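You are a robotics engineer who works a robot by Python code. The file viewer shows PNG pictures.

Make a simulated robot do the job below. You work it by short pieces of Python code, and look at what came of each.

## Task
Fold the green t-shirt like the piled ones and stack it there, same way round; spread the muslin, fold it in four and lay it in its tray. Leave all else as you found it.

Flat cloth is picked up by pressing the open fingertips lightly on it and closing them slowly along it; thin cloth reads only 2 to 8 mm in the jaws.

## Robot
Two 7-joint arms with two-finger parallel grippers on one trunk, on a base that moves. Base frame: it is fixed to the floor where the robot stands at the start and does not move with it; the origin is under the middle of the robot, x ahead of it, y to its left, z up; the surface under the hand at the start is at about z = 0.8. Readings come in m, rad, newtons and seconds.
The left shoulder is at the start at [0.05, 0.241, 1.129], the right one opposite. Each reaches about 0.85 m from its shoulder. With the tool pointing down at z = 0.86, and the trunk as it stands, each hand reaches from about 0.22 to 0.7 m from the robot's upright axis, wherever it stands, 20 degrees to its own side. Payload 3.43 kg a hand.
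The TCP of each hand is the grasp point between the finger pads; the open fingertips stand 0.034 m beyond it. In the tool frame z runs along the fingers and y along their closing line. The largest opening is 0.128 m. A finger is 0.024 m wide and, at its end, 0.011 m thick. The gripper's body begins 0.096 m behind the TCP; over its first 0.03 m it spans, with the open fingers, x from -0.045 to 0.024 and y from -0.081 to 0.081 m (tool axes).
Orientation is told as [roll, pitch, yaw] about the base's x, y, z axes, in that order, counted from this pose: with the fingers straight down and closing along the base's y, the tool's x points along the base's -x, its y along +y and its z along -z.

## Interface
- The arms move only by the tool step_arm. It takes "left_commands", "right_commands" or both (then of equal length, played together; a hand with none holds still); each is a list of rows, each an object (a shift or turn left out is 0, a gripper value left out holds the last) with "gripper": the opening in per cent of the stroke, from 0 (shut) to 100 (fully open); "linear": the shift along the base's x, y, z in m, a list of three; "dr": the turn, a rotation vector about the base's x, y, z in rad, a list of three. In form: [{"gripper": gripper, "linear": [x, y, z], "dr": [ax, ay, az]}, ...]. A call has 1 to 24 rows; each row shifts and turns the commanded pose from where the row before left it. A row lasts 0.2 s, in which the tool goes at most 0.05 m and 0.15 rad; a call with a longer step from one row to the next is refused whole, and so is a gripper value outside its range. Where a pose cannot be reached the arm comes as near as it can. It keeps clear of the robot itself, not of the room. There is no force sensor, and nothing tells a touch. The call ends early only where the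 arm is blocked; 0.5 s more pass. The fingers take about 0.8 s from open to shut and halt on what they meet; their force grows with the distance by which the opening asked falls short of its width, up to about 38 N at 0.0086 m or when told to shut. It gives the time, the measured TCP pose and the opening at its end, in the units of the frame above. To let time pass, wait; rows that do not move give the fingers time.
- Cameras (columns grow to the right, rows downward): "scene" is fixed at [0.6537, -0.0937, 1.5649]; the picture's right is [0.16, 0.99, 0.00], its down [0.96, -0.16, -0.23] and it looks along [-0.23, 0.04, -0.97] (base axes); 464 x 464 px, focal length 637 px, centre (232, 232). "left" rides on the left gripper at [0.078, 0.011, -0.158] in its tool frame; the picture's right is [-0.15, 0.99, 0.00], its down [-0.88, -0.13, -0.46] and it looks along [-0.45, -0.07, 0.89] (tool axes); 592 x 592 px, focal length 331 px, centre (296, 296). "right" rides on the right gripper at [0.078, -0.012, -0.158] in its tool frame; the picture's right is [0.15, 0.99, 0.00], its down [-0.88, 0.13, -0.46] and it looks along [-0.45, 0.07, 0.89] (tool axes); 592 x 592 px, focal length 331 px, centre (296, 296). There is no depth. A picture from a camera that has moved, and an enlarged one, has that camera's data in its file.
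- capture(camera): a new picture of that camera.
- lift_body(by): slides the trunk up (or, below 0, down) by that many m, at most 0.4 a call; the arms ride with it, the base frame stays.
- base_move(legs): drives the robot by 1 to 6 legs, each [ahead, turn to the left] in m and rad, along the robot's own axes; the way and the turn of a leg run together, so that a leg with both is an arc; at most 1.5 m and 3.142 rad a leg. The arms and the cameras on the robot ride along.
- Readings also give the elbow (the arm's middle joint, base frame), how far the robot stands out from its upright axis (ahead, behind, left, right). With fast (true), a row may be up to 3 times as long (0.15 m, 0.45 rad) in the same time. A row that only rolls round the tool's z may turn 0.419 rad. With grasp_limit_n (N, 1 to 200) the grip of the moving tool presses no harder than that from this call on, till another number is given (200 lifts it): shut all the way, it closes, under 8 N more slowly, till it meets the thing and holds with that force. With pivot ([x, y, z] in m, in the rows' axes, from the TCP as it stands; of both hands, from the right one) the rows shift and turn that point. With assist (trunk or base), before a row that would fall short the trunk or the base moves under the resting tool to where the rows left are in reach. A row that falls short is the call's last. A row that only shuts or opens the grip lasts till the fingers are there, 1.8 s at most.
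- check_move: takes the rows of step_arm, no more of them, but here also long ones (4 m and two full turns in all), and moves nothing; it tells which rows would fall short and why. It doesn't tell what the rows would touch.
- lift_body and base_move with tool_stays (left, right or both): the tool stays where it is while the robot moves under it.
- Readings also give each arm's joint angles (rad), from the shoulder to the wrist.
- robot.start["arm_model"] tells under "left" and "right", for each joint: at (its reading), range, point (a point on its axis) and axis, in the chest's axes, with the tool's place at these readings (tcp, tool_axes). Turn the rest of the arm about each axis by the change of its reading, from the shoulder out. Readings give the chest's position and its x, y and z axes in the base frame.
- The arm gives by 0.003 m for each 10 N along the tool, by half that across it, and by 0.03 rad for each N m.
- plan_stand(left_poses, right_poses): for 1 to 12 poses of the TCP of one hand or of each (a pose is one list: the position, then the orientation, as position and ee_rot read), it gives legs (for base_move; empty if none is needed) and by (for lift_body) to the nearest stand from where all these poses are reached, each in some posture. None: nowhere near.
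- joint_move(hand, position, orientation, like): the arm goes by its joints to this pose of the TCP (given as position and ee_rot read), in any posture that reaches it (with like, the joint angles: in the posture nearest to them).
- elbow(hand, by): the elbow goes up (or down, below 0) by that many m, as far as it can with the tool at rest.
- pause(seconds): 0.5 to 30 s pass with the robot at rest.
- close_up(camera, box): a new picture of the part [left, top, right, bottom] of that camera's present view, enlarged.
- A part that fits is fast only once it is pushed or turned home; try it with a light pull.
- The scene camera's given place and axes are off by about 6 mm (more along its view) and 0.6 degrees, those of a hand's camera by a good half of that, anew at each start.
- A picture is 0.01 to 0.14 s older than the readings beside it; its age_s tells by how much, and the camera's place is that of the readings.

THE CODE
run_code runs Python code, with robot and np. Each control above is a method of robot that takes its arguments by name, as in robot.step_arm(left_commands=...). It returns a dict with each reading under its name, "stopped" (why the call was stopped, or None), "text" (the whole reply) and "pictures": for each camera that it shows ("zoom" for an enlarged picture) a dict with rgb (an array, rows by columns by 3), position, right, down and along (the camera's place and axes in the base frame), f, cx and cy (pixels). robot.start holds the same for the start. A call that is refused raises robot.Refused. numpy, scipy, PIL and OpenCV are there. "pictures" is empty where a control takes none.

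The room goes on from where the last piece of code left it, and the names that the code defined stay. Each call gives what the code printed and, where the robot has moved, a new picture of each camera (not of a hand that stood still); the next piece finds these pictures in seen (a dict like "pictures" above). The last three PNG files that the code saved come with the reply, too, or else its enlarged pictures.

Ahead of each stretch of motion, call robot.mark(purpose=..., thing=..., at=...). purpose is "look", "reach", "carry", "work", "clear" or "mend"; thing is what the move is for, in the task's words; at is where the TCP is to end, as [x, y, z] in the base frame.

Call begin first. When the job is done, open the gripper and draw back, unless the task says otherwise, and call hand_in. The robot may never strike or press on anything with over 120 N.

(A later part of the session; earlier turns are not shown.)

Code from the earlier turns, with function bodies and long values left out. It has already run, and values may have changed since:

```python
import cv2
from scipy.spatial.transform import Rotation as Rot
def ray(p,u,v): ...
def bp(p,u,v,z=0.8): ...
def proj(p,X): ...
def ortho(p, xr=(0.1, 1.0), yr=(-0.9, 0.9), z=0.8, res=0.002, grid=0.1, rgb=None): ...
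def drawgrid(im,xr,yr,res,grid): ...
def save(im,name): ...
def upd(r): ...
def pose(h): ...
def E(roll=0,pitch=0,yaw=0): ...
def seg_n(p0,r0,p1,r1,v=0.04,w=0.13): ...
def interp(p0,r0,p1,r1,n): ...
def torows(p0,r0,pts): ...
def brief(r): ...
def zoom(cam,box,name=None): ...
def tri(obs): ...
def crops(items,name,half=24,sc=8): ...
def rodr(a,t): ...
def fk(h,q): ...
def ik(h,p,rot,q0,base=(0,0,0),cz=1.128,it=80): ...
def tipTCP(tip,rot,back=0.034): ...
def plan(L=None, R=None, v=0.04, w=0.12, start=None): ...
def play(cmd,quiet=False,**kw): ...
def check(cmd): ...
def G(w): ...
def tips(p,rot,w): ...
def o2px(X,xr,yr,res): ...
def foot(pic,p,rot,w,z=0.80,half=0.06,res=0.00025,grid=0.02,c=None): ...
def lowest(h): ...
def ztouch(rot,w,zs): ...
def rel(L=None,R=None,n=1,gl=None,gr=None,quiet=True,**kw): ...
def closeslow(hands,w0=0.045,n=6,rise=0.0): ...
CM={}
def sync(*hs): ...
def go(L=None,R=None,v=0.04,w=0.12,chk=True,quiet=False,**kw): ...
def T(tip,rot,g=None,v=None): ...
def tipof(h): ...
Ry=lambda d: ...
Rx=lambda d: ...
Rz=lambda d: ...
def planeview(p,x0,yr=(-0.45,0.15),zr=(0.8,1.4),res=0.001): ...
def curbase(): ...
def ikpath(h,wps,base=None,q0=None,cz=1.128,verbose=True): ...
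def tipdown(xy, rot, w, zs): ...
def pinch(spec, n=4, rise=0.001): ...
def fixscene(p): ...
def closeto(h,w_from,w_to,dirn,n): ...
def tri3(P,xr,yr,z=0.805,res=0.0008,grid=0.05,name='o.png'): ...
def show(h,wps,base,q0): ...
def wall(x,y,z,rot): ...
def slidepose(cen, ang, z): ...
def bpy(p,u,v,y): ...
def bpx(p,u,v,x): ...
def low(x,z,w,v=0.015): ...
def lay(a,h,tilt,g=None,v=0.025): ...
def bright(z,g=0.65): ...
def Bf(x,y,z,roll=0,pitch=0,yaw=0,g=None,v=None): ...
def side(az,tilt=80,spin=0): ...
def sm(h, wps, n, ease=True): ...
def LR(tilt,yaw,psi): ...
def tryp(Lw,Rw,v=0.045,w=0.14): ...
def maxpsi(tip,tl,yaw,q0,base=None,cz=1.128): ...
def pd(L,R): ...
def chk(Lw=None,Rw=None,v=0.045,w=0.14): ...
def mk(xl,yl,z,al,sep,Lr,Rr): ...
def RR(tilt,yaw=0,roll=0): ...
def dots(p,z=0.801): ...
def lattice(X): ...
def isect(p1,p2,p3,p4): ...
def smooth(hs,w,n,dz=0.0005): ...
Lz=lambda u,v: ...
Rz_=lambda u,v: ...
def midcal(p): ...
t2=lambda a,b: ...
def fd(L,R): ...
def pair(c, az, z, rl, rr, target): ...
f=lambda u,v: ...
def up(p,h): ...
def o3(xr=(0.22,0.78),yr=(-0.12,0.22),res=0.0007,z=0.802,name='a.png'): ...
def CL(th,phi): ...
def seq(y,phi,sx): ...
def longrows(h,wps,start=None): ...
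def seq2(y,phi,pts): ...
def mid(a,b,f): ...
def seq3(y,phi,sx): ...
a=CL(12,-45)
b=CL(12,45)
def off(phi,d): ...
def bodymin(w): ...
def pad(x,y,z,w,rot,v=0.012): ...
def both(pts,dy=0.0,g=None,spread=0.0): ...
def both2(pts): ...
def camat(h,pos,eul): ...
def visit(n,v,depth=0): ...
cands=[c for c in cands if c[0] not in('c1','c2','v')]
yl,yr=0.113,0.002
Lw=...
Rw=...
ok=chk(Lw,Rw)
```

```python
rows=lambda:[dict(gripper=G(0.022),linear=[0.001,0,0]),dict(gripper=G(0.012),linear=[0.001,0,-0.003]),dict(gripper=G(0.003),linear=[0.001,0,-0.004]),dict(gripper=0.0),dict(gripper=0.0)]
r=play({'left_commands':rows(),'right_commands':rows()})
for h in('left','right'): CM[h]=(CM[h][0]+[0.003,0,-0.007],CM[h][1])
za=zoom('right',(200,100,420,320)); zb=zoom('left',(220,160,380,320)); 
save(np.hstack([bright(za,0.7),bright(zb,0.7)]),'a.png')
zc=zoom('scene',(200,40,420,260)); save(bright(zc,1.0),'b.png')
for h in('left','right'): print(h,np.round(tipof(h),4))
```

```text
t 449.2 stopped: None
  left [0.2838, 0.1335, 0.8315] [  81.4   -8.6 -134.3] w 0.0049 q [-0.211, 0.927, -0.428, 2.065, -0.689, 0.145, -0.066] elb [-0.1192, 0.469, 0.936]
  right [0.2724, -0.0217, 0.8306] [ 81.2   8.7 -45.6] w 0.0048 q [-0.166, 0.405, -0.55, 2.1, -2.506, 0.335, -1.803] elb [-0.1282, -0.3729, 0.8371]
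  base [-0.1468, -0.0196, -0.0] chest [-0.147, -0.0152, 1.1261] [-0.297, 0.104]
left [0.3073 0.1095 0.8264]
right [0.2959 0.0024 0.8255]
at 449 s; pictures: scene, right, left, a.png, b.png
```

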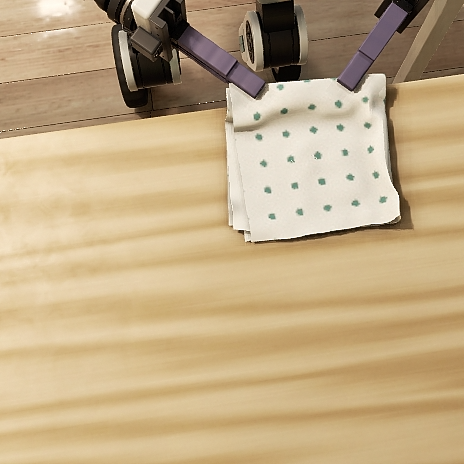

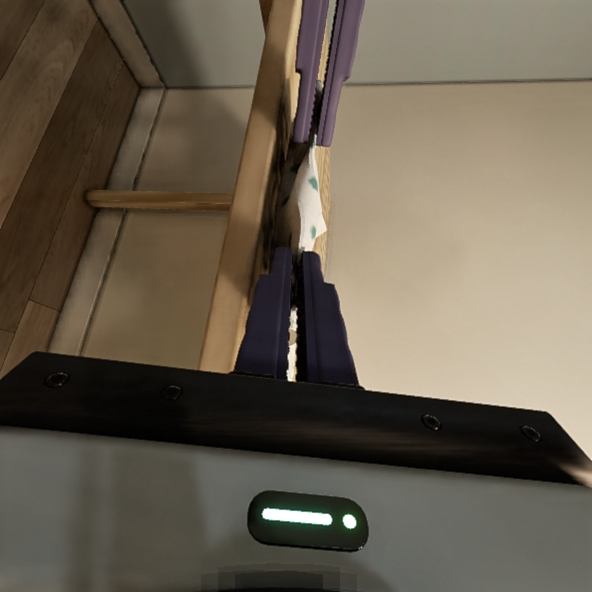

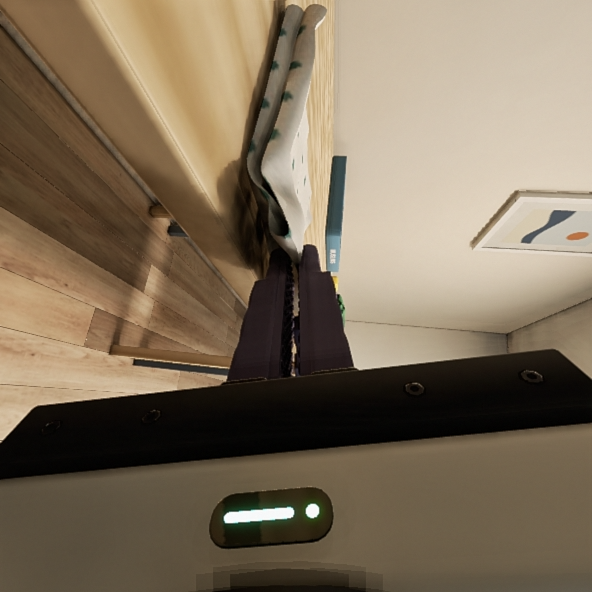

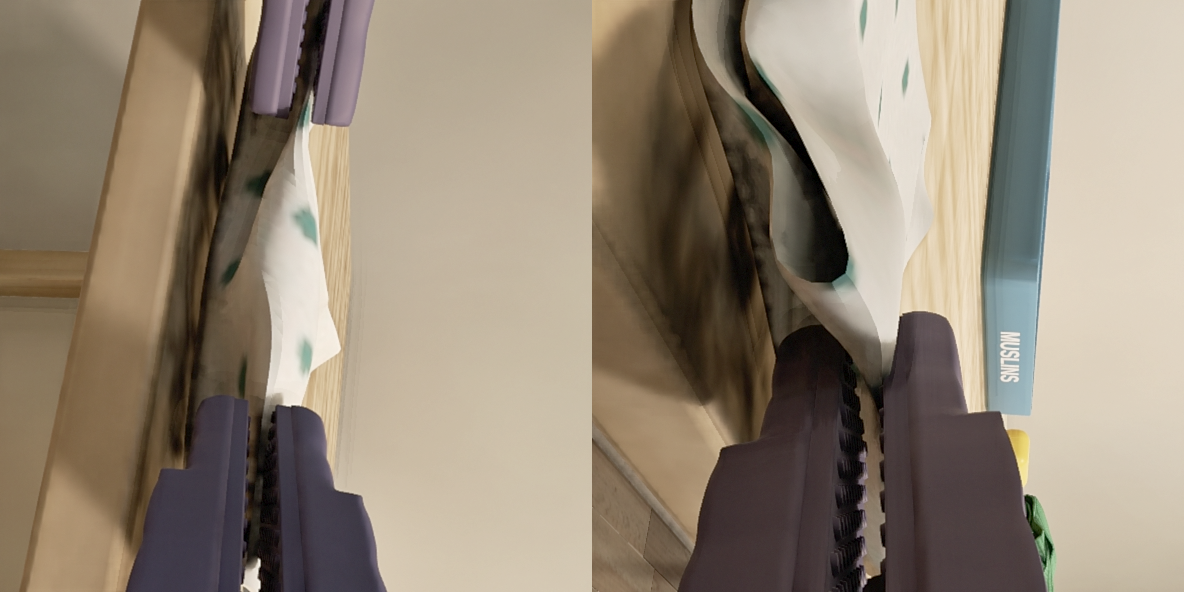

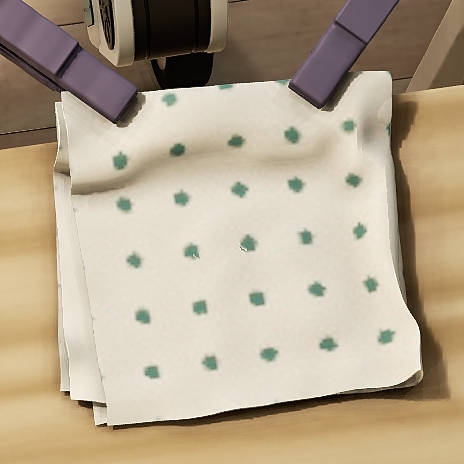

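```python
tl=CM['left'][0]+CM['left'][1].apply([0,0,-0.034]); tr=CM['right'][0]+CM['right'][1].apply([0,0,-0.034])
c0=(tl+tr)/2; az0=np.degrees(np.arctan2(-(tl-tr)[0],(tl-tr)[1])); print(c0,az0,np.linalg.norm(tl-tr))
F0=Rz(az0); REL={h:(F0.inv().apply(t-c0),F0.inv()*CM[h][1]) for h,t in(('left',tl),('right',tr))}
def pk(pts,roll=0):
    out={'left':[],'right':[]}
    for p in pts:
        x,y,z,th,az=p[:5]; F=Rz(az)*Rx(roll)*Ry(th-12)
        for h in out: out[h].append(T(np.array([x,y,z])+F.apply(REL[h][0]),F*REL[h][1],*p[5:]))
    return out['left'],out['right']
lift=[(0.312,0.055,0.86,28,-6),(0.35,0.051,0.93,48,-6),(0.39,0.047,1.01,60,-6),(0.40,0.03,1.07,62,-4),(0.40,-0.02,1.14,60,0)]
Lw,Rw=pk(lift); Ls,Rs=sm('left',Lw,16),sm('right',Rw,16); print(chk(Ls,Rs))
oL=ikpath('left',Lw); oR=ikpath('right',Rw)
B=(0.13,-0.67,0.0)
lay=[(0.56+0.12,-0.67,1.14,60,0),(0.80,-0.69,1.08,50,0),(0.875,-0.69,1.0,48,0),(0.83,-0.69,0.94,48,0),(0.77,-0.69,0.88,50,0),(0.725,-0.69,0.835,52,0)]
L2,R2=pk(lay); ikpath('left',L2,base=B,q0=oL[-1][0]); ikpath('right',R2,base=B,q0=oR[-1][0])
sh=np.array([-0.147-B[0],-0.0196-B[1],0])
print(robot.check_move(left_commands=longrows('left',Lw+[(w[0]+sh,w[1]) for w in L2]),right_commands=longrows('right',Rw+[(w[0]+sh,w[1]) for w in R2]))['text'])
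def simlegs(b,legs):
    x,y,h=b; out=[]
    for d,t in legs:
        for i in range(20):
            h+=t/40; x+=d/20*np.cos(h); y+=d/20*np.sin(h); h+=t/40; out.append((x,y,h))
        print(np.round([x,y,np.degrees(h)],3))
    return np.array(out)
o=simlegs(curbase(),[[0.10,-1.35],[0.49,0],[0.16,1.35]])
```

```text
[0.3010345  0.057      0.82562851] -5.924581981982498 0.10656922632730333
(True, '16 rows: every row is in reach')
  left [0.3  0.13 0.87] err 0.000 [ 0.78  1.3  -1.37  2.21 -0.2  -0.12  0.06] elb [-0.02  0.52  1.06] wr [0.15 0.3  0.95]
  left [0.34 0.13 0.95] err 0.000 [ 2.1   1.1  -2.36  2.1   1.89 -0.23 -1.25] elb [0.04 0.5  1.19] wr [0.23 0.29 1.08]
  left [0.38 0.12 1.03] err 0.000 [ 2.12  0.96 -2.09  1.8   2.29 -0.69 -1.33] elb [0.07 0.47 1.22] wr [0.31 0.28 1.19]
  left [0.39 0.11 1.09] err 0.000 [ 2.22  0.86 -2.05  1.71  2.35 -0.8  -1.21] elb [0.08 0.45 1.25] wr [0.31 0.26 1.25]
  left [0.39 0.05 1.16] err 0.000 [ 2.37  0.72 -2.04  1.69  2.33 -0.78 -0.97] elb [0.08 0.42 1.3 ] wr [0.29 0.2  1.32]
  right [ 0.29 -0.02  0.87] err 0.000 [-0.08  0.27 -0.41  2.23 -2.51  0.84 -1.56] elb [-0.1  -0.33  0.83] wr [ 0.14 -0.19  0.94]
  right [ 0.33 -0.03  0.95] err 0.000 [ 0.34  0.14 -0.29  2.16 -2.38  1.43 -1.18] elb [ 0.02 -0.29  0.84] wr [ 0.21 -0.2   1.06]
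  right [ 0.37 -0.03  1.03] err 0.000 [ 0.74  0.06 -0.21  1.92 -2.24  1.71 -0.97] elb [ 0.13 -0.27  0.91] wr [ 0.28 -0.21  1.16]
  right [ 0.38 -0.05  1.09] err 0.000 [ 0.94  0.06 -0.15  1.78 -2.14  1.83 -0.93] elb [ 0.16 -0.27  0.96] wr [ 0.31 -0.23  1.22]
  right [ 0.39 -0.1   1.16] err 0.000 [ 1.14  0.13 -0.04  1.63 -1.99  1.95 -1.  ] elb [ 0.19 -0.29  1.02] wr [ 0.32 -0.28  1.29]
  left [ 0.67 -0.6   1.16] err 0.000 [ 2.36  0.73 -2.04  1.68  2.33 -0.79 -0.98] elb [ 0.36 -0.24  1.3 ] wr [ 0.57 -0.45  1.32]
  left [ 0.78 -0.62  1.1 ] err 0.000 [ 2.06  0.55 -2.    1.38  2.26 -0.58 -1.23] elb [ 0.43 -0.28  1.25] wr [ 0.66 -0.47  1.24]
  left [ 0.86 -0.62  1.02] err 0.000 [ 1.76  0.41 -1.87  1.01  2.32 -0.58 -1.54] elb [ 0.47 -0.32  1.18] wr [ 0.73 -0.47  1.15]
  left [ 0.81 -0.62  0.96] err 0.000 [ 1.76  0.52 -2.01  1.3   2.22 -0.35 -1.42] elb [ 0.46 -0.29  1.17] wr [ 0.69 -0.47  1.09]
  left [ 0.75 -0.62  0.9 ] err 0.000 [ 1.83  0.55 -2.26  1.55  2.13 -0.1  -1.23] elb [ 0.45 -0.28  1.19] wr [ 0.63 -0.47  1.04]
  left [ 0.71 -0.62  0.86] err 0.000 [ 1.89  0.48 -2.49  1.69  2.16  0.12 -1.16] elb [ 0.45 -0.3   1.2 ] wr [ 0.59 -0.47  1.  ]
  right [ 0.67 -0.75  1.16] err 0.000 [ 1.15  0.12 -0.05  1.62 -2.    1.94 -1.  ] elb [ 0.47 -0.95  1.02] wr [ 0.6  -0.93  1.29]
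  right [ 0.79 -0.77  1.1 ] err 0.000 [ 1.13  0.15 -0.07  1.22 -2.09  1.62 -1.51] elb [ 0.47 -0.95  1.02] wr [ 0.69 -0.95  1.21]
  right [ 0.86 -0.77  1.02] err 0.000 [ 1.22  0.1  -0.08  0.71 -2.09  1.38 -1.89] elb [ 0.48 -0.94  1.04] wr [ 0.76 -0.95  1.13]
  right [ 0.82 -0.77  0.96] err 0.000 [ 0.93  0.13 -0.07  1.08 -2.09  1.4  -1.82] elb [ 0.44 -0.95  0.96] wr [ 0.72 -0.95  1.07]
  right [ 0.76 -0.77  0.9 ] err 0.000 [ 0.67  0.15 -0.06  1.36 -2.09  1.42 -1.76] elb [ 0.39 -0.96  0.9 ] wr [ 0.66 -0.95  1.01]
  right [ 0.71 -0.77  0.85] err 0.000 [ 0.49  0.16 -0.04  1.51 -2.09  1.41 -1.75] elb [ 0.34 -0.96  0.87] wr [ 0.62 -0.95  0.97]
every row is in reach
[-7.5000e-02 -7.3000e-02 -7.7349e+01]
[ 3.3000e-02 -5.5100e-01 -7.7349e+01]
[ 0.148 -0.644 -0.   ]
at 449 s; pictures: scene
```

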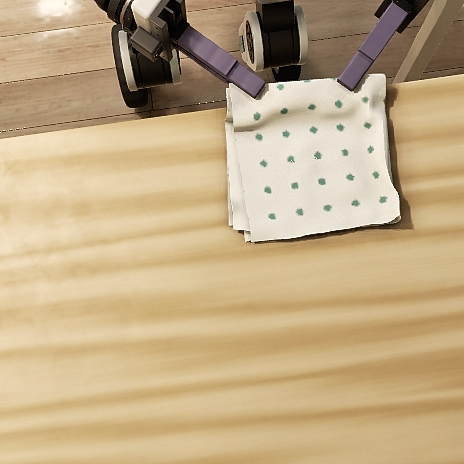

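```python
robot.mark(purpose='carry',thing='the folded muslin (to its tray)',at=[0.71,-0.62,0.86])
r=go(Ls,Rs,v=0.05,w=0.15,chk=False)
```

```text
t 453.7 stopped: None
  left [0.3864, 0.0552, 1.1647] [  37.1  -33.6 -111.6] w 0.0048 q [1.382, 0.48, -0.592, 1.679, -1.73, 1.621, 2.429] elb [0.1804, 0.3585, 1.0895]
  right [0.3865, -0.0999, 1.1616] [ 41.9  41.7 -57.9] w 0.0044 q [1.192, 0.363, -0.284, 1.641, -1.749, 1.719, -0.904] elb [0.1815, -0.3634, 1.0365]
  base [-0.1468, -0.0196, -0.0] chest [-0.1471, -0.0157, 1.1251] [-0.297, 0.104]
at 454 s; pictures: scene, right, left
```

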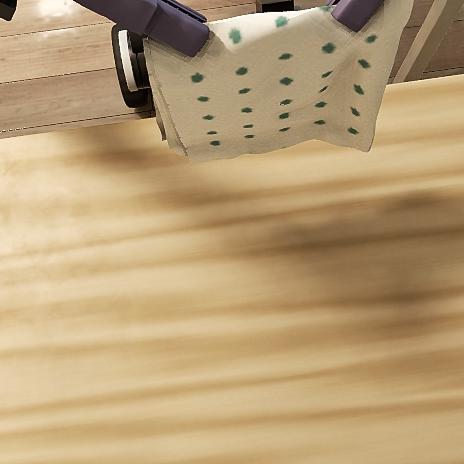

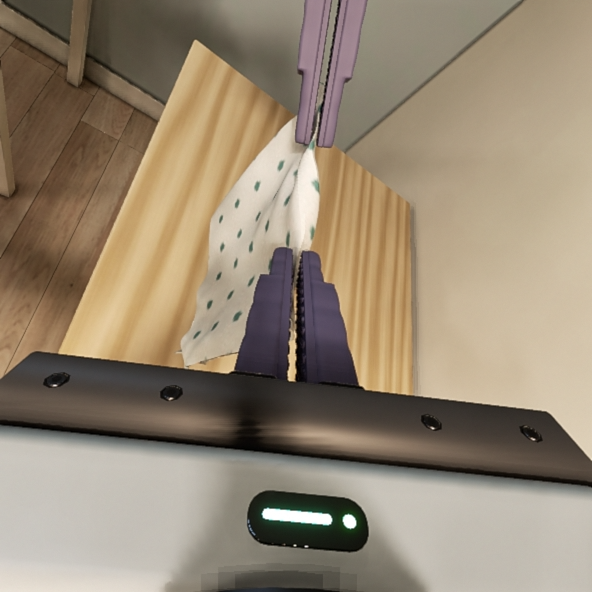

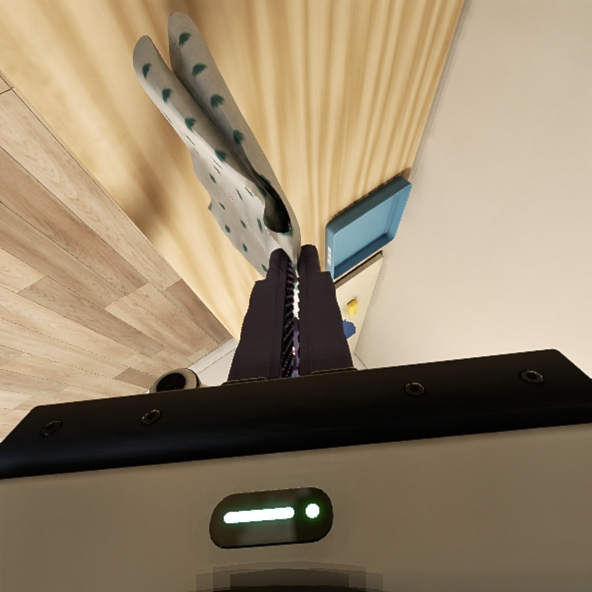

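```python
P=dict(seen); pr=P['right']; pl=P['left']; S=midcal(P['scene'])
print('bottom corners',tri([(pl,141,36),(pr,188,367)]) if 0 else '', tri([(S,189,162),(pl,208,207)]), tri([(S,368,152),(pl,180,12)]))
print('tray rim',[np.round(bp(pl,u,v,0.835),3) for u,v in((326,226),(400,176),(411,186),(394,238),(331,281))])
r=upd(robot.elbow(hand='right',by=0.2)); brief(r); print(r['stands out'])
for legs in([[0.10,-1.38],[0.53,0],[0.13,1.38]],[[0.12,-1.38],[0.52,0],[0.11,1.38]]):
    o=simlegs(curbase(),legs)
```

```text
bottom corners  (array([ 0.4046, -0.1043,  0.9286]), [[-5.9, -9.3], [4.1, -8.4]]) (array([0.4411, 0.0853, 0.9437]), [[0.7, 0.6], [-0.5, 1.4]])
tray rim [array([ 0.649, -0.487,  0.835]), array([ 0.894, -0.484,  0.835]), array([ 0.957, -0.568,  0.835]), array([ 0.954, -0.837,  0.835]), array([ 0.665, -0.827,  0.835])]
t 457.5 stopped: None
  left [0.3861, 0.0549, 1.1646] [  37.1  -33.7 -111.2] w 0.0048 q [1.382, 0.485, -0.597, 1.688, -1.733, 1.616, 2.44] elb [0.1796, 0.3596, 1.0926]
  right [0.3882, -0.1003, 1.1608] [ 42.   41.8 -57.5] w 0.0044 q [2.087, 0.852, -1.759, 1.634, -0.761, 0.867, -1.197] elb [0.0948, -0.4785, 1.23]
  base [-0.1468, -0.0196, -0.0] chest [-0.1474, -0.0153, 1.1264] [-0.297, 0.104]
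[0.572, 0.28, 0.448, 0.529]
[-7.6000e-02 -7.4000e-02 -7.9068e+01]
[ 2.4000e-02 -5.9400e-01 -7.9068e+01]
[ 0.117 -0.671 -0.   ]
[-6.2000e-02 -8.6000e-02 -7.9068e+01]
[ 3.7000e-02 -5.9600e-01 -7.9068e+01]
[ 0.115 -0.661 -0.   ]
at 458 s; pictures: scene
```

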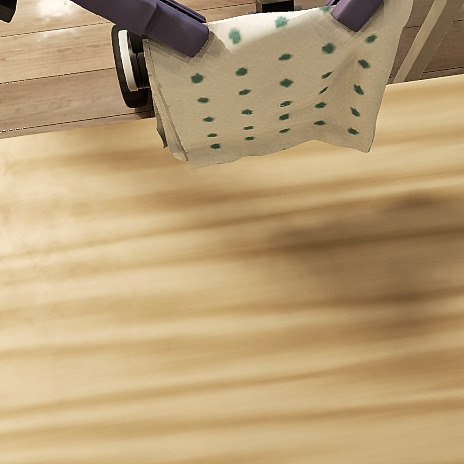

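```python
legs=[[0.10,-1.38],[0.535,0],[0.132,1.38]]
o=simlegs(curbase(),legs)
r=upd(robot.base_move(legs=legs)); brief(r); print(r['text'][:100]); sync()
```

```text
[-7.6000e-02 -7.4000e-02 -7.9068e+01]
[ 2.5000e-02 -5.9900e-01 -7.9068e+01]
[ 0.119 -0.677 -0.   ]
t 471.7 stopped: stopped in leg 3: the robot was blocked (the scanner: something stands in the base's way); the commanded pose is now the measured one
  left [0.6373, -0.7259, 1.1648] [  37.   -33.7 -122.8] w 0.0043 q [1.382, 0.485, -0.599, 1.688, -1.731, 1.616, 2.442] elb [0.5004, -0.3866, 1.0891]
  right [0.6084, -0.8788, 1.1615] [ 42.2  41.4 -69.2] w 0.0045 q [2.086, 0.853, -1.754, 1.637, -0.768, 0.867, -1.192] elb [0.2487, -1.1899, 1.2287]
  base [0.0988, -0.6879, -0.199] chest [0.1025, -0.6886, 1.1262] [-0.297, 0.104]
t: 471.7
left_position: [0.6373, -0.7259, 1.1648]
left_ee_rot: [0.645, -0.589, -2.143]
left_width: 0
at 472 s; pictures: scene, right, left
```

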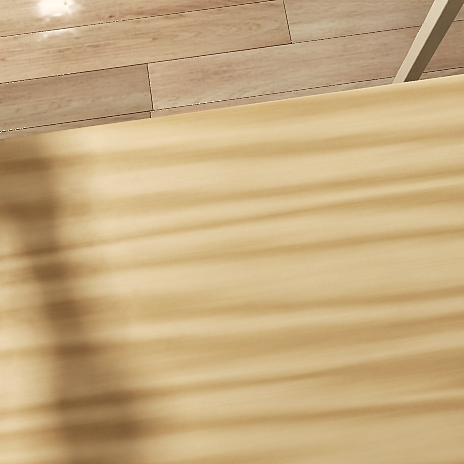

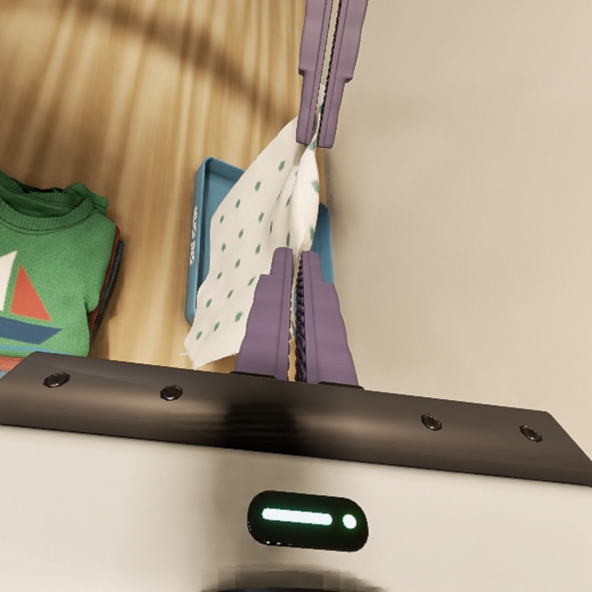

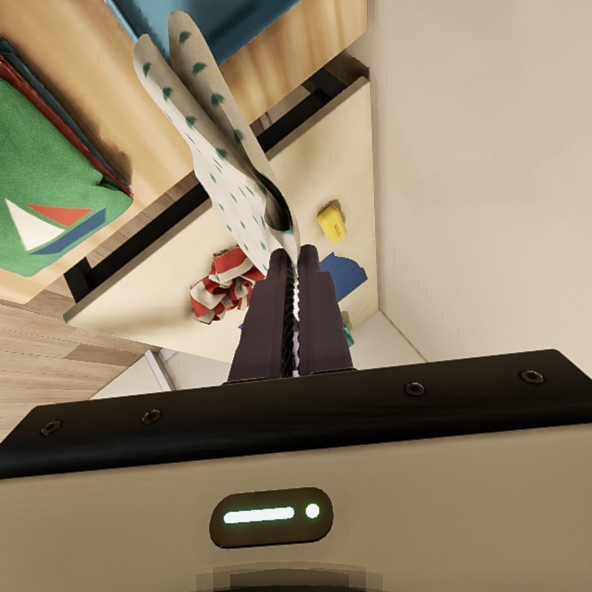

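```python
print(r['text'][-600:])
P=dict(seen); pr=P['right']; pl=P['left']; PT1=P
za=zoom('right',(150,130,370,350)); zb=zoom('left',(90,0,320,230)); 
save(np.hstack([bright(za,1.0),bright(zb,1.0)]),'a.png')
save(np.hstack([ortho(p,(0.28,1.02),(-1.0,-0.42),0.835,0.001,0.05) for p in (pr,pl)]),'b.png')
```

```text
91]
right_position: [0.6084, -0.8788, 1.1615]
right_ee_rot: [0.736, 0.723, -1.207]
right_width: 0.0045
right_joint angles: [2.086, 0.853, -1.754, 1.637, -0.768, 0.867, -1.192]
right_elbow: [0.2487, -1.1899, 1.2287]
trunk travel left (down, up): [-0.297, 0.104]
robot x, y, heading: [0.0988, -0.6879, -0.199]
stands out: [0.571, 0.28, 0.448, 0.529]
chest position: [0.1025, -0.6886, 1.1262]
chest axes: [[0.9797, -0.2006, 0.0], [0.2006, 0.9797, 0.0], [0.0, 0.0, 1.0]]
stopped in leg 3: the robot was blocked (the scanner: something stands in the base's way); the commanded pose is now the measured one
at 472 s; pictures: a.png, b.png
```

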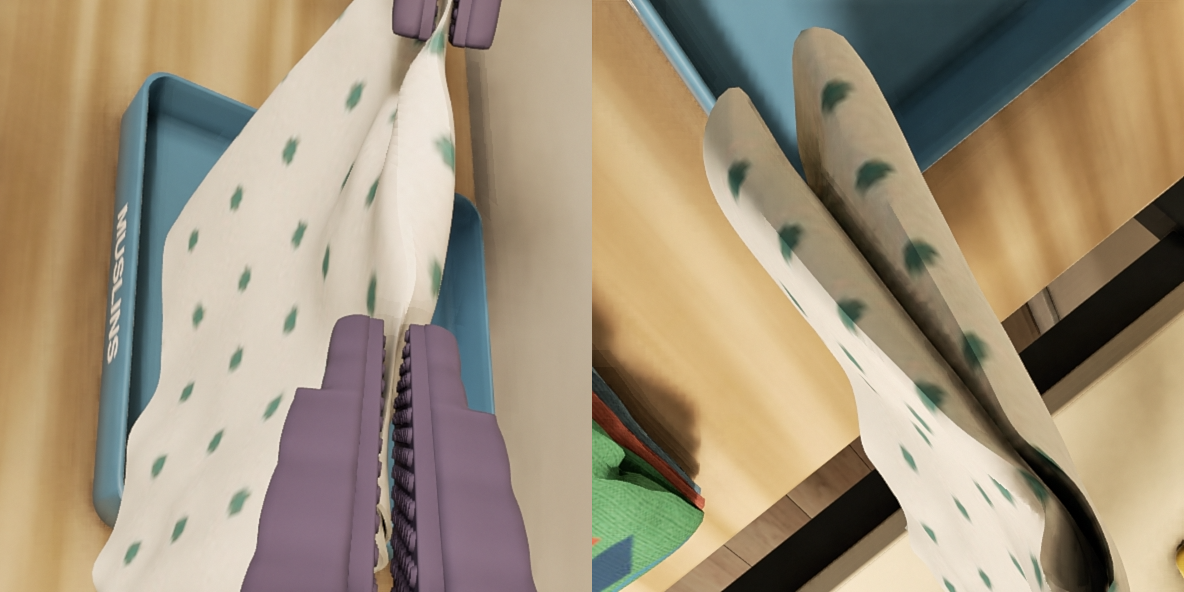

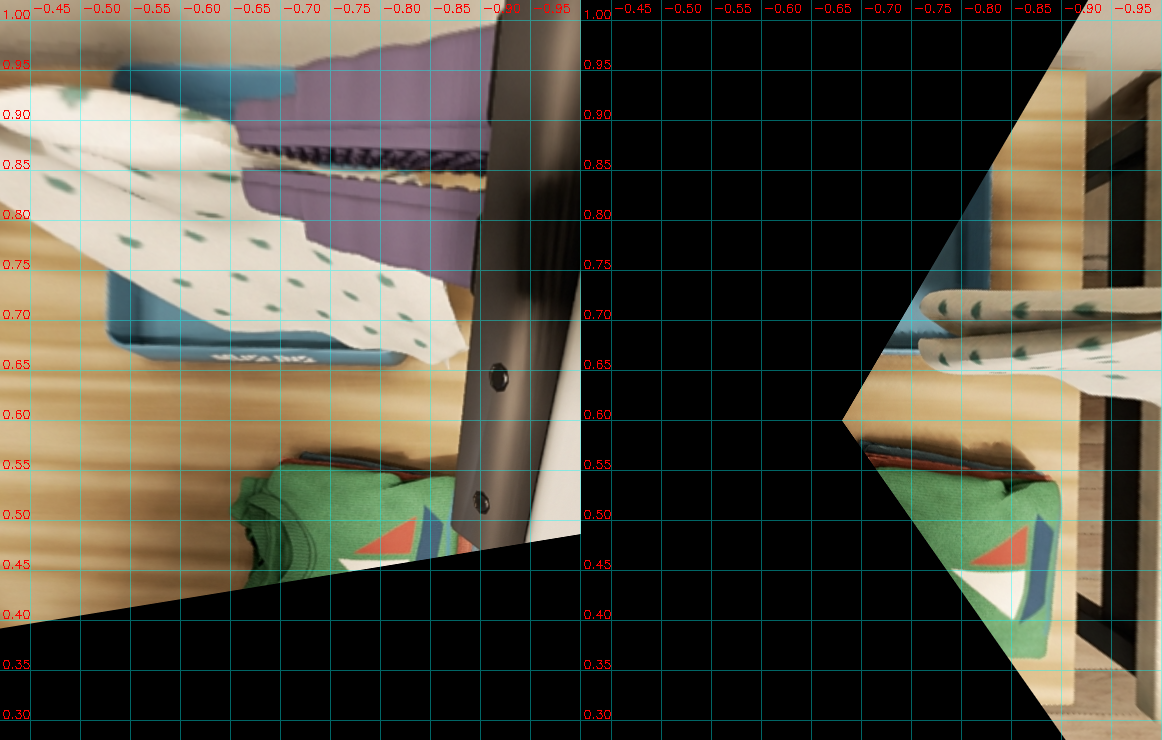

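```python
print('near wall foot',[np.round(bp(za,u,v,0.8),3) for u,v in((121,130),(107,300),(94,490))])
for z in(0.835,0.84,0.845):
    print(z,'rim near',[np.round(bp(za,u,v,z),3)[:2] for u,v in((147,95),(135,300),(124,470))],'left',[np.round(bp(za,u,v,z),3)[:2] for u,v in((175,74),(250,108),(460,195))],'far',[np.round(bp(za,u,v,z),3)[:2] for u,v in((482,235),(494,400))])
    print('   Lcam right rim',[np.round(bp(zb,u-592,v,z),3)[:2] for u,v in((925,172),(1133,2))],'near rim',[np.round(bp(zb,u-592,v,z),3)[:2] for u,v in((635,0),(710,100))])
print('floor edges R',[np.round(bp(za,u,v,0.804),3) for u,v in((165,112),(228,142))],'L',[np.round(bp(zb,u-592,v,0.804),3) for u,v in((897,132),(1065,0))])
def emu(Lw,Rw,dh,d=(0,0)):
    # check poses as if the base had turned by dh (rad) and shifted by d
    b=curbase(); q=Rot.from_euler('z',-dh); o=np.array([b[0],b[1],0]); o2=o+[d[0],d[1],0]
    f=lambda W:[(o+q.apply(w[0]-o2),q*w[1]) for w in W]
    t=robot.check_move(left_commands=longrows('left',f(Lw)),right_commands=longrows('right',f(Rw)))['text']
    return '|'.join(l[:120] for l in t.split('\n'))
for dh in(0,0.1,0.2,0.26):
  for xt,th in((0.86,35),(0.875,40),(0.89,35),(0.89,25)):
    L2,R2=pk([(0.72,-0.70,1.12,50,0),(0.80,-0.69,1.07,th,0),(xt,-0.688,1.0,th,0),(0.83,-0.688,0.93,th+5,0),(0.77,-0.688,0.88,48,0),(0.725,-0.688,0.835,52,0)])
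    print(dh,xt,th,emu(L2,R2,dh))
```

```text
near wall foot [array([ 0.672, -0.555,  0.8  ]), array([ 0.669, -0.679,  0.8  ]), array([ 0.667, -0.799,  0.8  ])]
0.835 rim near [array([ 0.676, -0.549]), array([ 0.674, -0.693]), array([ 0.671, -0.795])] left [array([ 0.694, -0.525]), array([ 0.748, -0.528]), array([ 0.937, -0.532])] far [array([ 0.957, -0.561]), array([ 0.955, -0.704])]
   Lcam right rim [array([ 0.732, -0.83 ]), array([ 0.855, -0.831])] near rim [array([ 0.668, -0.721]), array([ 0.67 , -0.756])]
0.84 rim near [array([ 0.674, -0.554]), array([ 0.672, -0.695]), array([ 0.669, -0.797])] left [array([ 0.692, -0.53 ]), array([ 0.746, -0.533]), array([ 0.932, -0.536])] far [array([ 0.952, -0.566]), array([ 0.95 , -0.706])]
   Lcam right rim [array([ 0.731, -0.827]), array([ 0.853, -0.828])] near rim [array([ 0.668, -0.719]), array([ 0.669, -0.754])]
0.845 rim near [array([ 0.672, -0.558]), array([ 0.67 , -0.698]), array([ 0.668, -0.798])] left [array([ 0.69 , -0.534]), array([ 0.743, -0.537]), array([ 0.927, -0.54 ])] far [array([ 0.948, -0.57 ]), array([ 0.945, -0.709])]
   Lcam right rim [array([ 0.73 , -0.823]), array([ 0.85 , -0.825])] near rim [array([ 0.668, -0.717]), array([ 0.669, -0.751])]
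floor edges R [array([ 0.7  , -0.532,  0.804]), array([ 0.747, -0.537,  0.804])] L [array([ 0.736, -0.828,  0.804]), array([ 0.837, -0.831,  0.804])]
0 0.86 35 right hand would fall short: row 3 (row 3: the arm is stretched; short by 0.015 m and 0.0 rad; another posture of the ar
0 0.875 40 right hand would fall short: row 3, 4 (row 3: the arm is stretched; short by 0.046 m and 0.0 rad; another posture of the
0 0.89 35 right hand would fall short: row 3, 4 (row 3: the arm is stretched; short by 0.049 m and 0.0 rad; another posture of the
0 0.89 25 right hand would fall short: row 3 (row 3: the arm is stretched; short by 0.031 m and 0.0 rad; another posture of the ar
0.1 0.86 35 every row is in reach
0.1 0.875 40 right hand would fall short: row 3 (row 3: the arm is stretched; short by 0.012 m and 0.0 rad; another posture of the ar
0.1 0.89 35 right hand would fall short: row 3 (row 3: the arm is stretched; short by 0.019 m and 0.0 rad; another posture of the ar
0.1 0.89 25 every row is in reach
0.2 0.86 35 every row is in reach
0.2 0.875 40 every row is in reach
0.2 0.89 35 every row is in reach
0.2 0.89 25 every row is in reach
0.26 0.86 35 every row is in reach
0.26 0.875 40 every row is in reach
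0.26 0.89 35 every row is in reach
0.26 0.89 25 every row is in reach
at 472 s; pictures: scene
```

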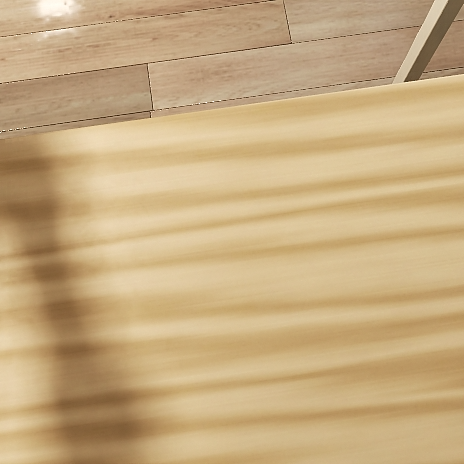

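```python
r=upd(robot.base_move(legs=[[0.0,0.2]])); brief(r); print(r['text'][-200:]); sync()
```

```text
t 472.9 stopped: None
  left [0.635, -0.6207, 1.1648] [  37.   -33.7 -111.4] w 0.0043 q [1.381, 0.487, -0.599, 1.689, -1.73, 1.616, 2.442] elb [0.4293, -0.3125, 1.0913]
  right [0.6352, -0.7761, 1.1609] [ 42.1  41.5 -57.7] w 0.0045 q [2.086, 0.853, -1.756, 1.639, -0.77, 0.867, -1.19] elb [0.3429, -1.1523, 1.2306]
  base [0.1009, -0.6918, 0.002] chest [0.1024, -0.6891, 1.1262] [-0.297, 0.104]
 x, y, heading: [0.1009, -0.6918, 0.002]
stands out: [0.571, 0.28, 0.448, 0.529]
chest position: [0.1024, -0.6891, 1.1262]
chest axes: [[1.0, -0.0032, 0.0], [0.0032, 1.0, 0.0005], [0.0, -0.0005, 1.0]]
at 473 s; pictures: scene, right, left
```

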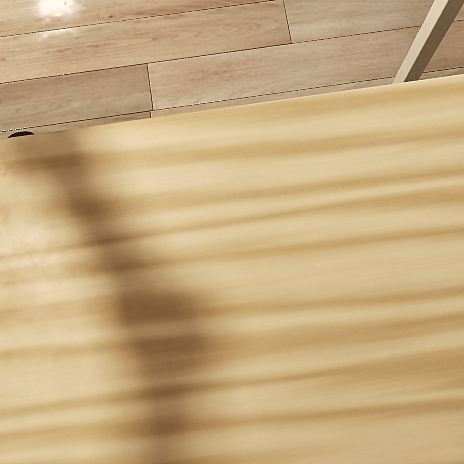

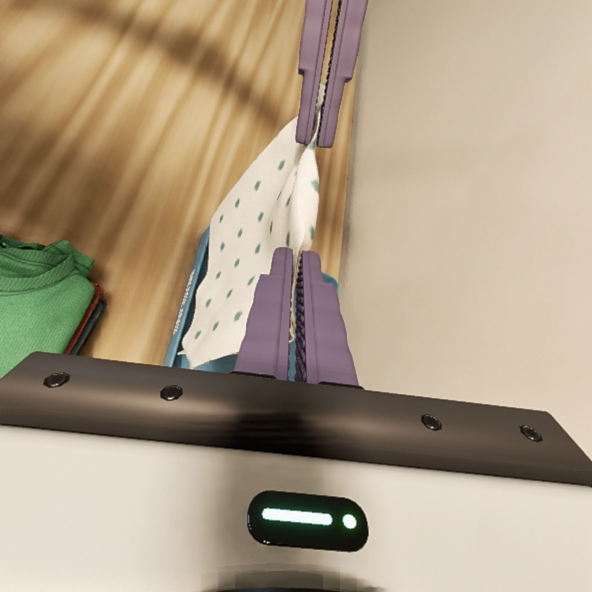

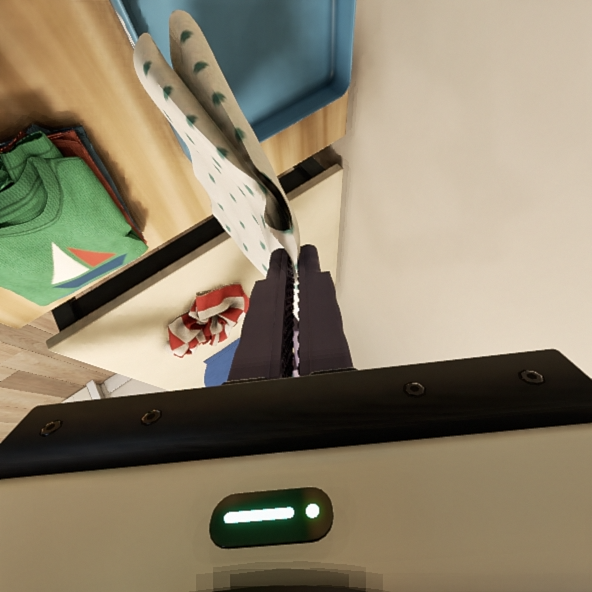

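```python
P=dict(seen); pr=P['right']; pl=P['left']; PT2=P
cm=(tipof('left')+tipof('right'))/2; print('mid tip',cm)
for n,obs in dict(low_fold=[(pl,143,35),(pr,211,220)],low_open=[(pl,208,207),(pr,178,353)],low_open2=[(pl,211,201),(pr,196,367)]).items():
    X,e=tri(obs); print(n,np.round(X-cm,3),e)
za=zoom('right',(150,190,350,390)); zb=zoom('left',(110,0,390,280)); 
save(np.hstack([bright(za,1.1),bright(zb,1.0)]),'a.png')
save(np.hstack([ortho(p,(0.58,1.02),(-0.92,-0.46),0.84,0.0008,0.05) for p in (pr,pl)]),'b.png')
```

```text
mid tip [ 0.64701143 -0.69600796  1.14209806]
low_fold [ 0.007  0.099 -0.214] [[-10.1, 2.6], [5.7, 2.3]]
low_open [-0.003 -0.08  -0.203] [[0.8, -0.3], [-0.9, -0.3]]
low_open2 [ 0.013 -0.088 -0.212] [[7.5, -1.6], [-8.5, -2.8]]
at 474 s; pictures: a.png, b.png
```

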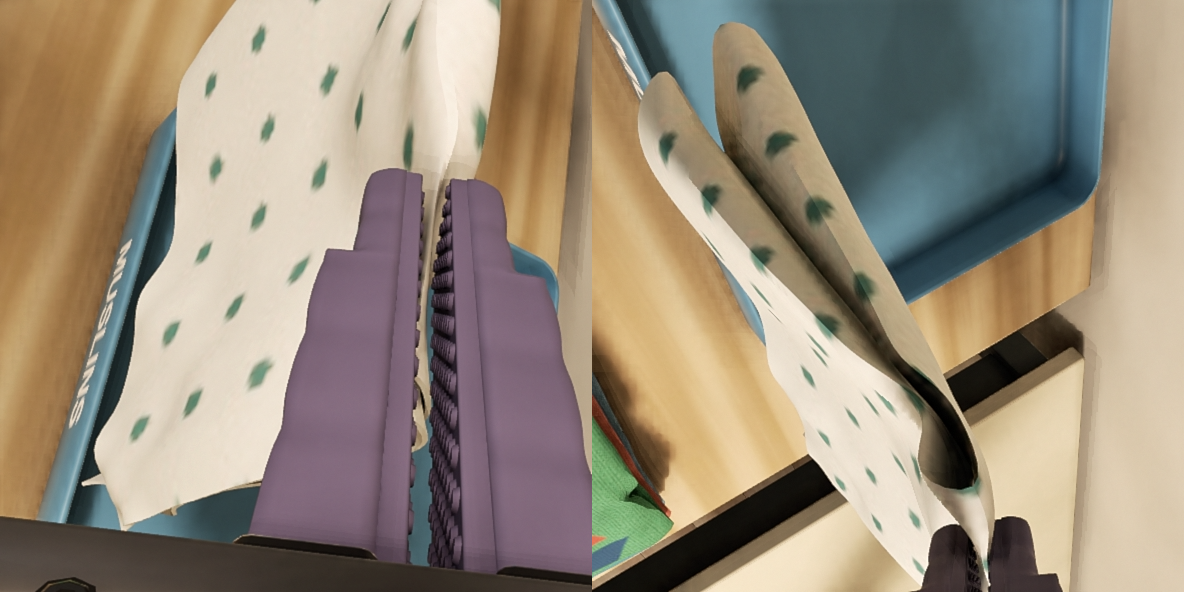

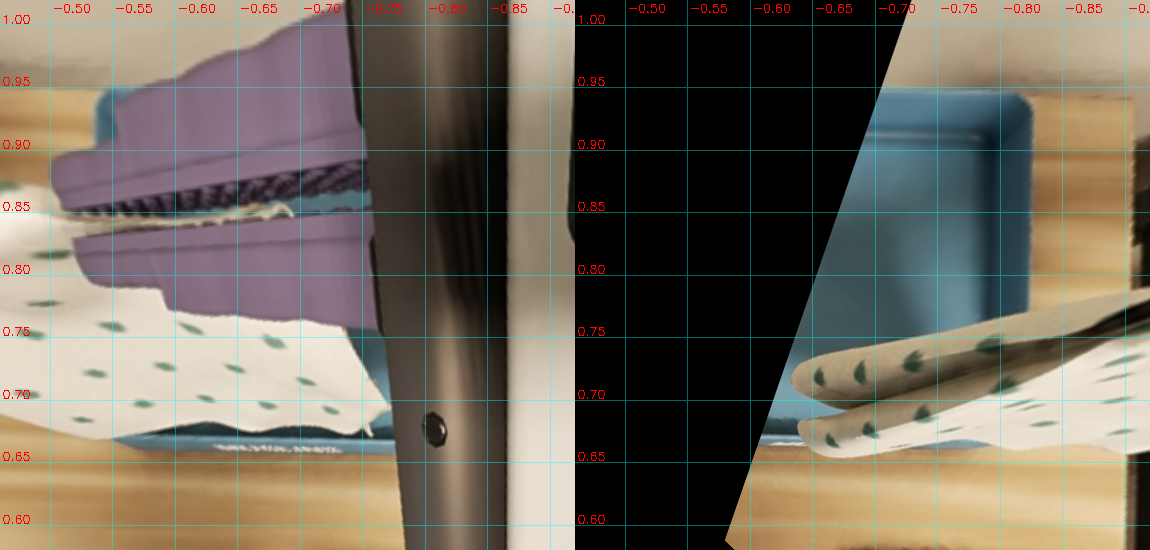

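```python
Lw,Rw=pk([(0.74,-0.692,1.12,52,0),(0.83,-0.687,1.075,41,-0.5),(0.882,-0.686,1.04,36,-0.5)])
L3,R3=pk([(0.885,-0.686,1.0,36,-0.5),(0.85,-0.686,0.98,38,-0.5),(0.80,-0.686,0.935,42,-0.5),(0.755,-0.686,0.88,46,-0.5),(0.728,-0.686,0.838,48,-0.5)])
Ls,Rs=sm('left',Lw,15),sm('right',Rw,15)
ok=chk(Ls+L3,Rs+R3); print(ok)
if ok[0]:
    r=go(Ls,Rs,v=0.05,w=0.15,chk=False)
```

```text
(True, '23 rows: every row is in reach')
t 477.1 stopped: None
  left [0.8619, -0.6102, 1.0541] [  61.1  -22.6 -123.2] w 0.0043 q [1.265, 0.279, -0.66, 0.951, -1.881, 0.972, 1.536] elb [0.4423, -0.375, 1.049]
  right [0.8634, -0.7644, 1.0534] [ 64.7  26.3 -45.3] w 0.0044 q [1.567, 0.333, -1.464, 0.63, -0.71, 0.817, -2.142] elb [0.4509, -1.0133, 1.1246]
  base [0.1009, -0.6917, 0.002] chest [0.1025, -0.6887, 1.1259] [-0.297, 0.104]
at 477 s; pictures: scene, right, left
```

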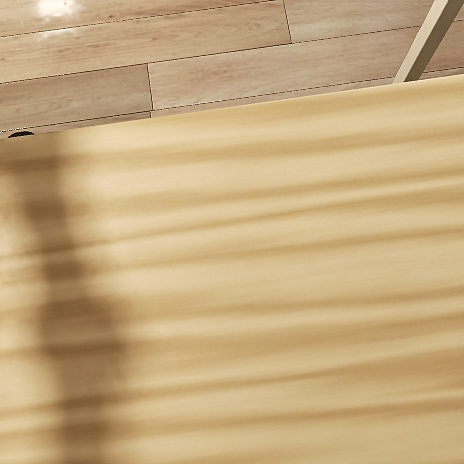

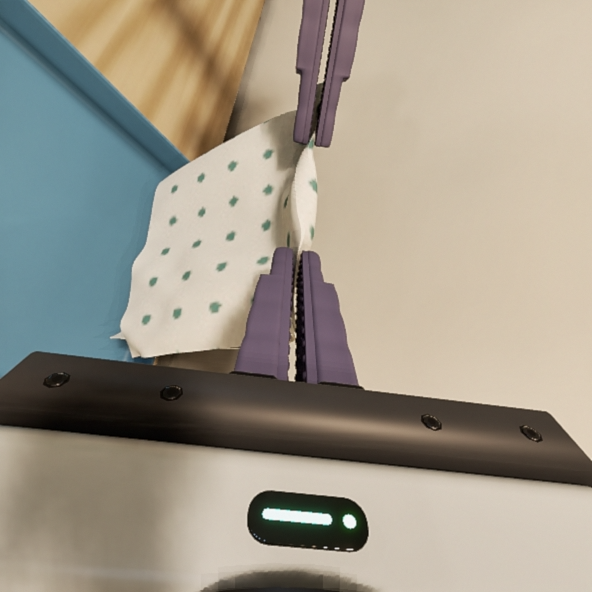

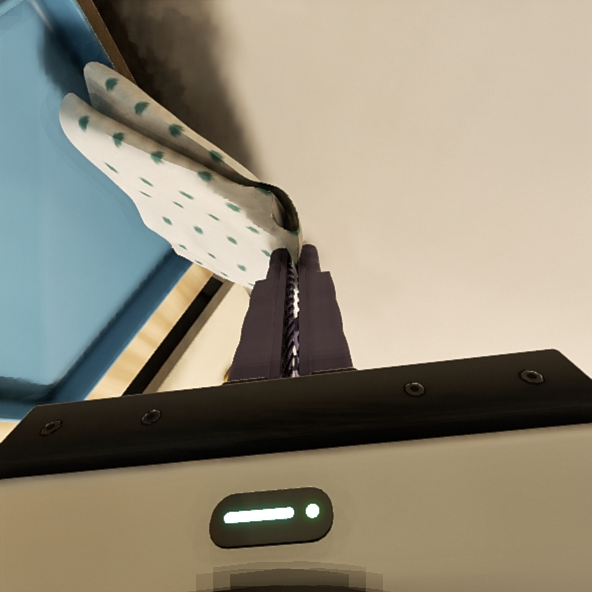

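```python
P=dict(seen); pr=P['right']; pl=P['left']; PT3=P
cm=(tipof('left')+tipof('right'))/2; print('mid tip',cm)
za=zoom('right',(90,160,310,380)); zb=zoom('left',(40,40,300,300)); 
save(np.hstack([bright(za,1.1),bright(zb,1.0)]),'a.png')
for n,obs in dict(low_fold=[(pl,68,95),(pr,158,187)],low_open=[(pl,172,247),(pr,111,337)],low_open2=[(pl,176,250),(pr,133,357)]).items():
    X,e=tri(obs); print(n,np.round(X,3),e)
print('up_fold',bpy(pl,92,63,-0.585),bpy(pl,68,95,-0.585))
print('far rim L',[np.round(bp(pl,u,v,0.84),3) for u,v in((80,10),(100,45),(170,212))],'right rim',np.round(bp(pl,150,315,0.84),3))
print('left rim R',[np.round(bp(pr,u,v,0.84),3) for u,v in((15,0),(185,158))])
```

```text
mid tip [ 0.88202014 -0.68499856  1.03965888]
low_fold [ 0.902 -0.592  0.834] [[-11.7, 4.3], [7.1, 4.1]]
low_open [ 0.893 -0.772  0.843] [[-0.9, 0.4], [1.3, 0.5]]
low_open2 [ 0.904 -0.783  0.848] [[7.8, -2.8], [-10.7, -4.1]]
up_fold [ 0.936 -0.585  0.843] [ 0.904 -0.585  0.852]
far rim L [array([ 0.95, -0.56,  0.84]), array([ 0.95 , -0.582,  0.84 ]), array([ 0.92 , -0.737,  0.84 ])] right rim [ 0.816 -0.825  0.84 ]
left rim R [array([ 0.728, -0.541,  0.84 ]), array([ 0.908, -0.537,  0.84 ])]
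at 478 s; pictures: a.png
```

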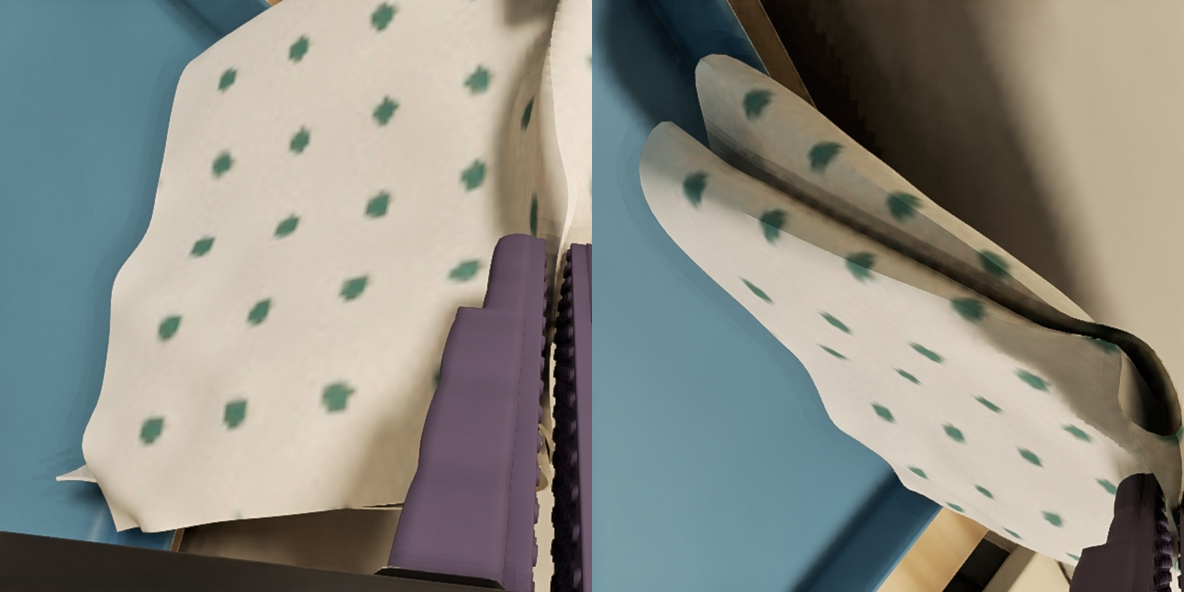

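```python
Lw,Rw=pk([(0.889,-0.686,1.02,35,-0.5),(0.887,-0.686,1.004,35,-0.5),(0.862,-0.686,0.994,38,-0.5),(0.836,-0.686,0.981,42,-0.5),(0.812,-0.686,0.96,47,-0.5)])
Ls,Rs=sm('left',Lw,11),sm('right',Rw,11)
ok=chk(Ls,Rs); print(ok)
if ok[0]:
    r=go(Ls,Rs,v=0.05,w=0.15,chk=False)
```

```text
(True, '11 rows: every row is in reach')
t 480.5 stopped: None
  left [0.7936, -0.6092, 0.9785] [  50.5  -28.1 -118.8] w 0.0043 q [1.086, 0.408, -0.7, 1.262, -1.906, 1.065, 1.792] elb [0.4147, -0.3359, 1.004]
  right [0.7981, -0.7658, 0.978] [ 55.3  33.9 -49.8] w 0.0044 q [1.532, 0.543, -1.621, 1.045, -0.71, 0.681, -1.908] elb [0.4247, -1.0735, 1.1109]
  base [0.1009, -0.6917, 0.002] chest [0.101, -0.6888, 1.1237] [-0.297, 0.104]
at 481 s; pictures: scene, right, left
```

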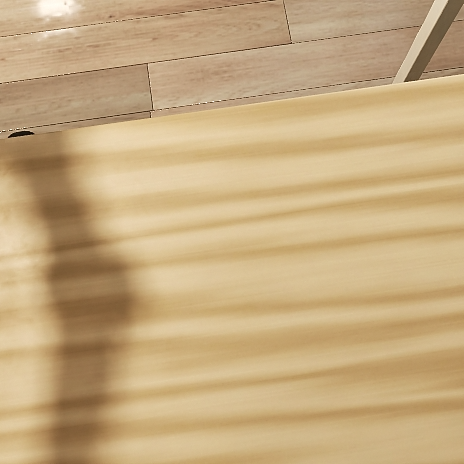

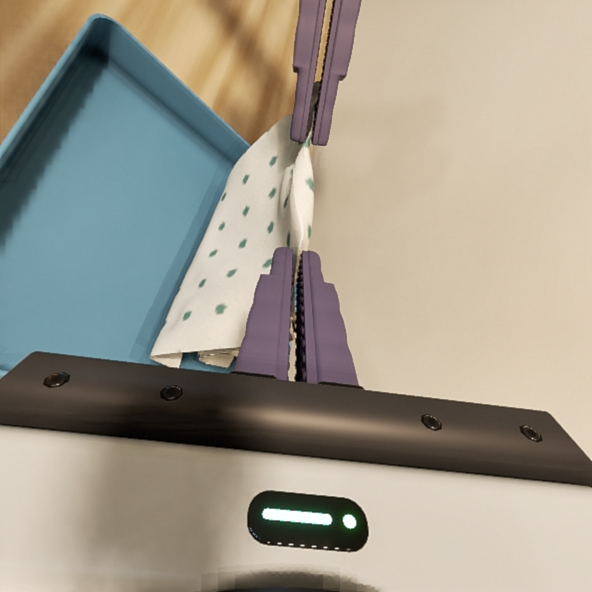

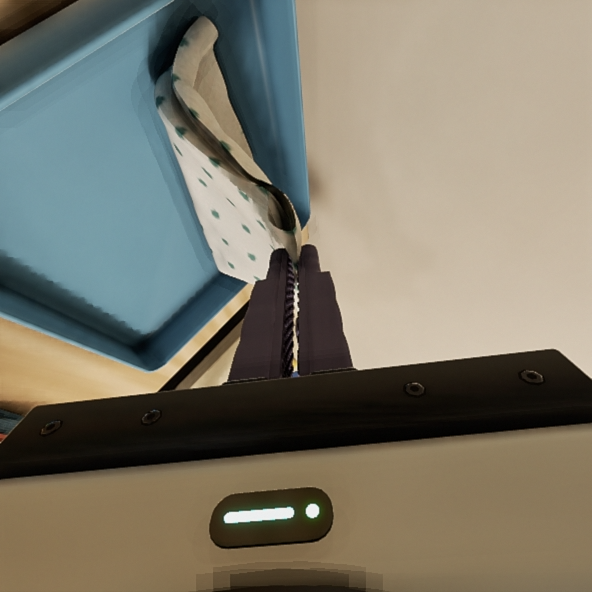

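```python
P=dict(seen); pr=P['right']; pl=P['left']; PT4=P
za=zoom('right',(135,265,255,385)); zb=zoom('left',(130,0,330,200)); 
save(np.hstack([bright(za,1.1),bright(zb,1.0)]),'a.png')
print('upper fold end',np.round(bp(pl,205,17,0.815),3),'lower',np.round(bp(pl,160,80,0.808),3))
print('open side',[np.round(bp(pr,u,v,0.805),3) for u,v in((151,355),(183,353),(180,364),(198,355),(230,365))])
```

```text
upper fold end [ 0.893 -0.571  0.815] lower [ 0.848 -0.59   0.808]
open side [array([ 0.811, -0.784,  0.805]), array([ 0.84 , -0.775,  0.805]), array([ 0.84 , -0.785,  0.805]), array([ 0.856, -0.773,  0.805]), array([ 0.896, -0.773,  0.805])]
at 481 s; pictures: a.png
```

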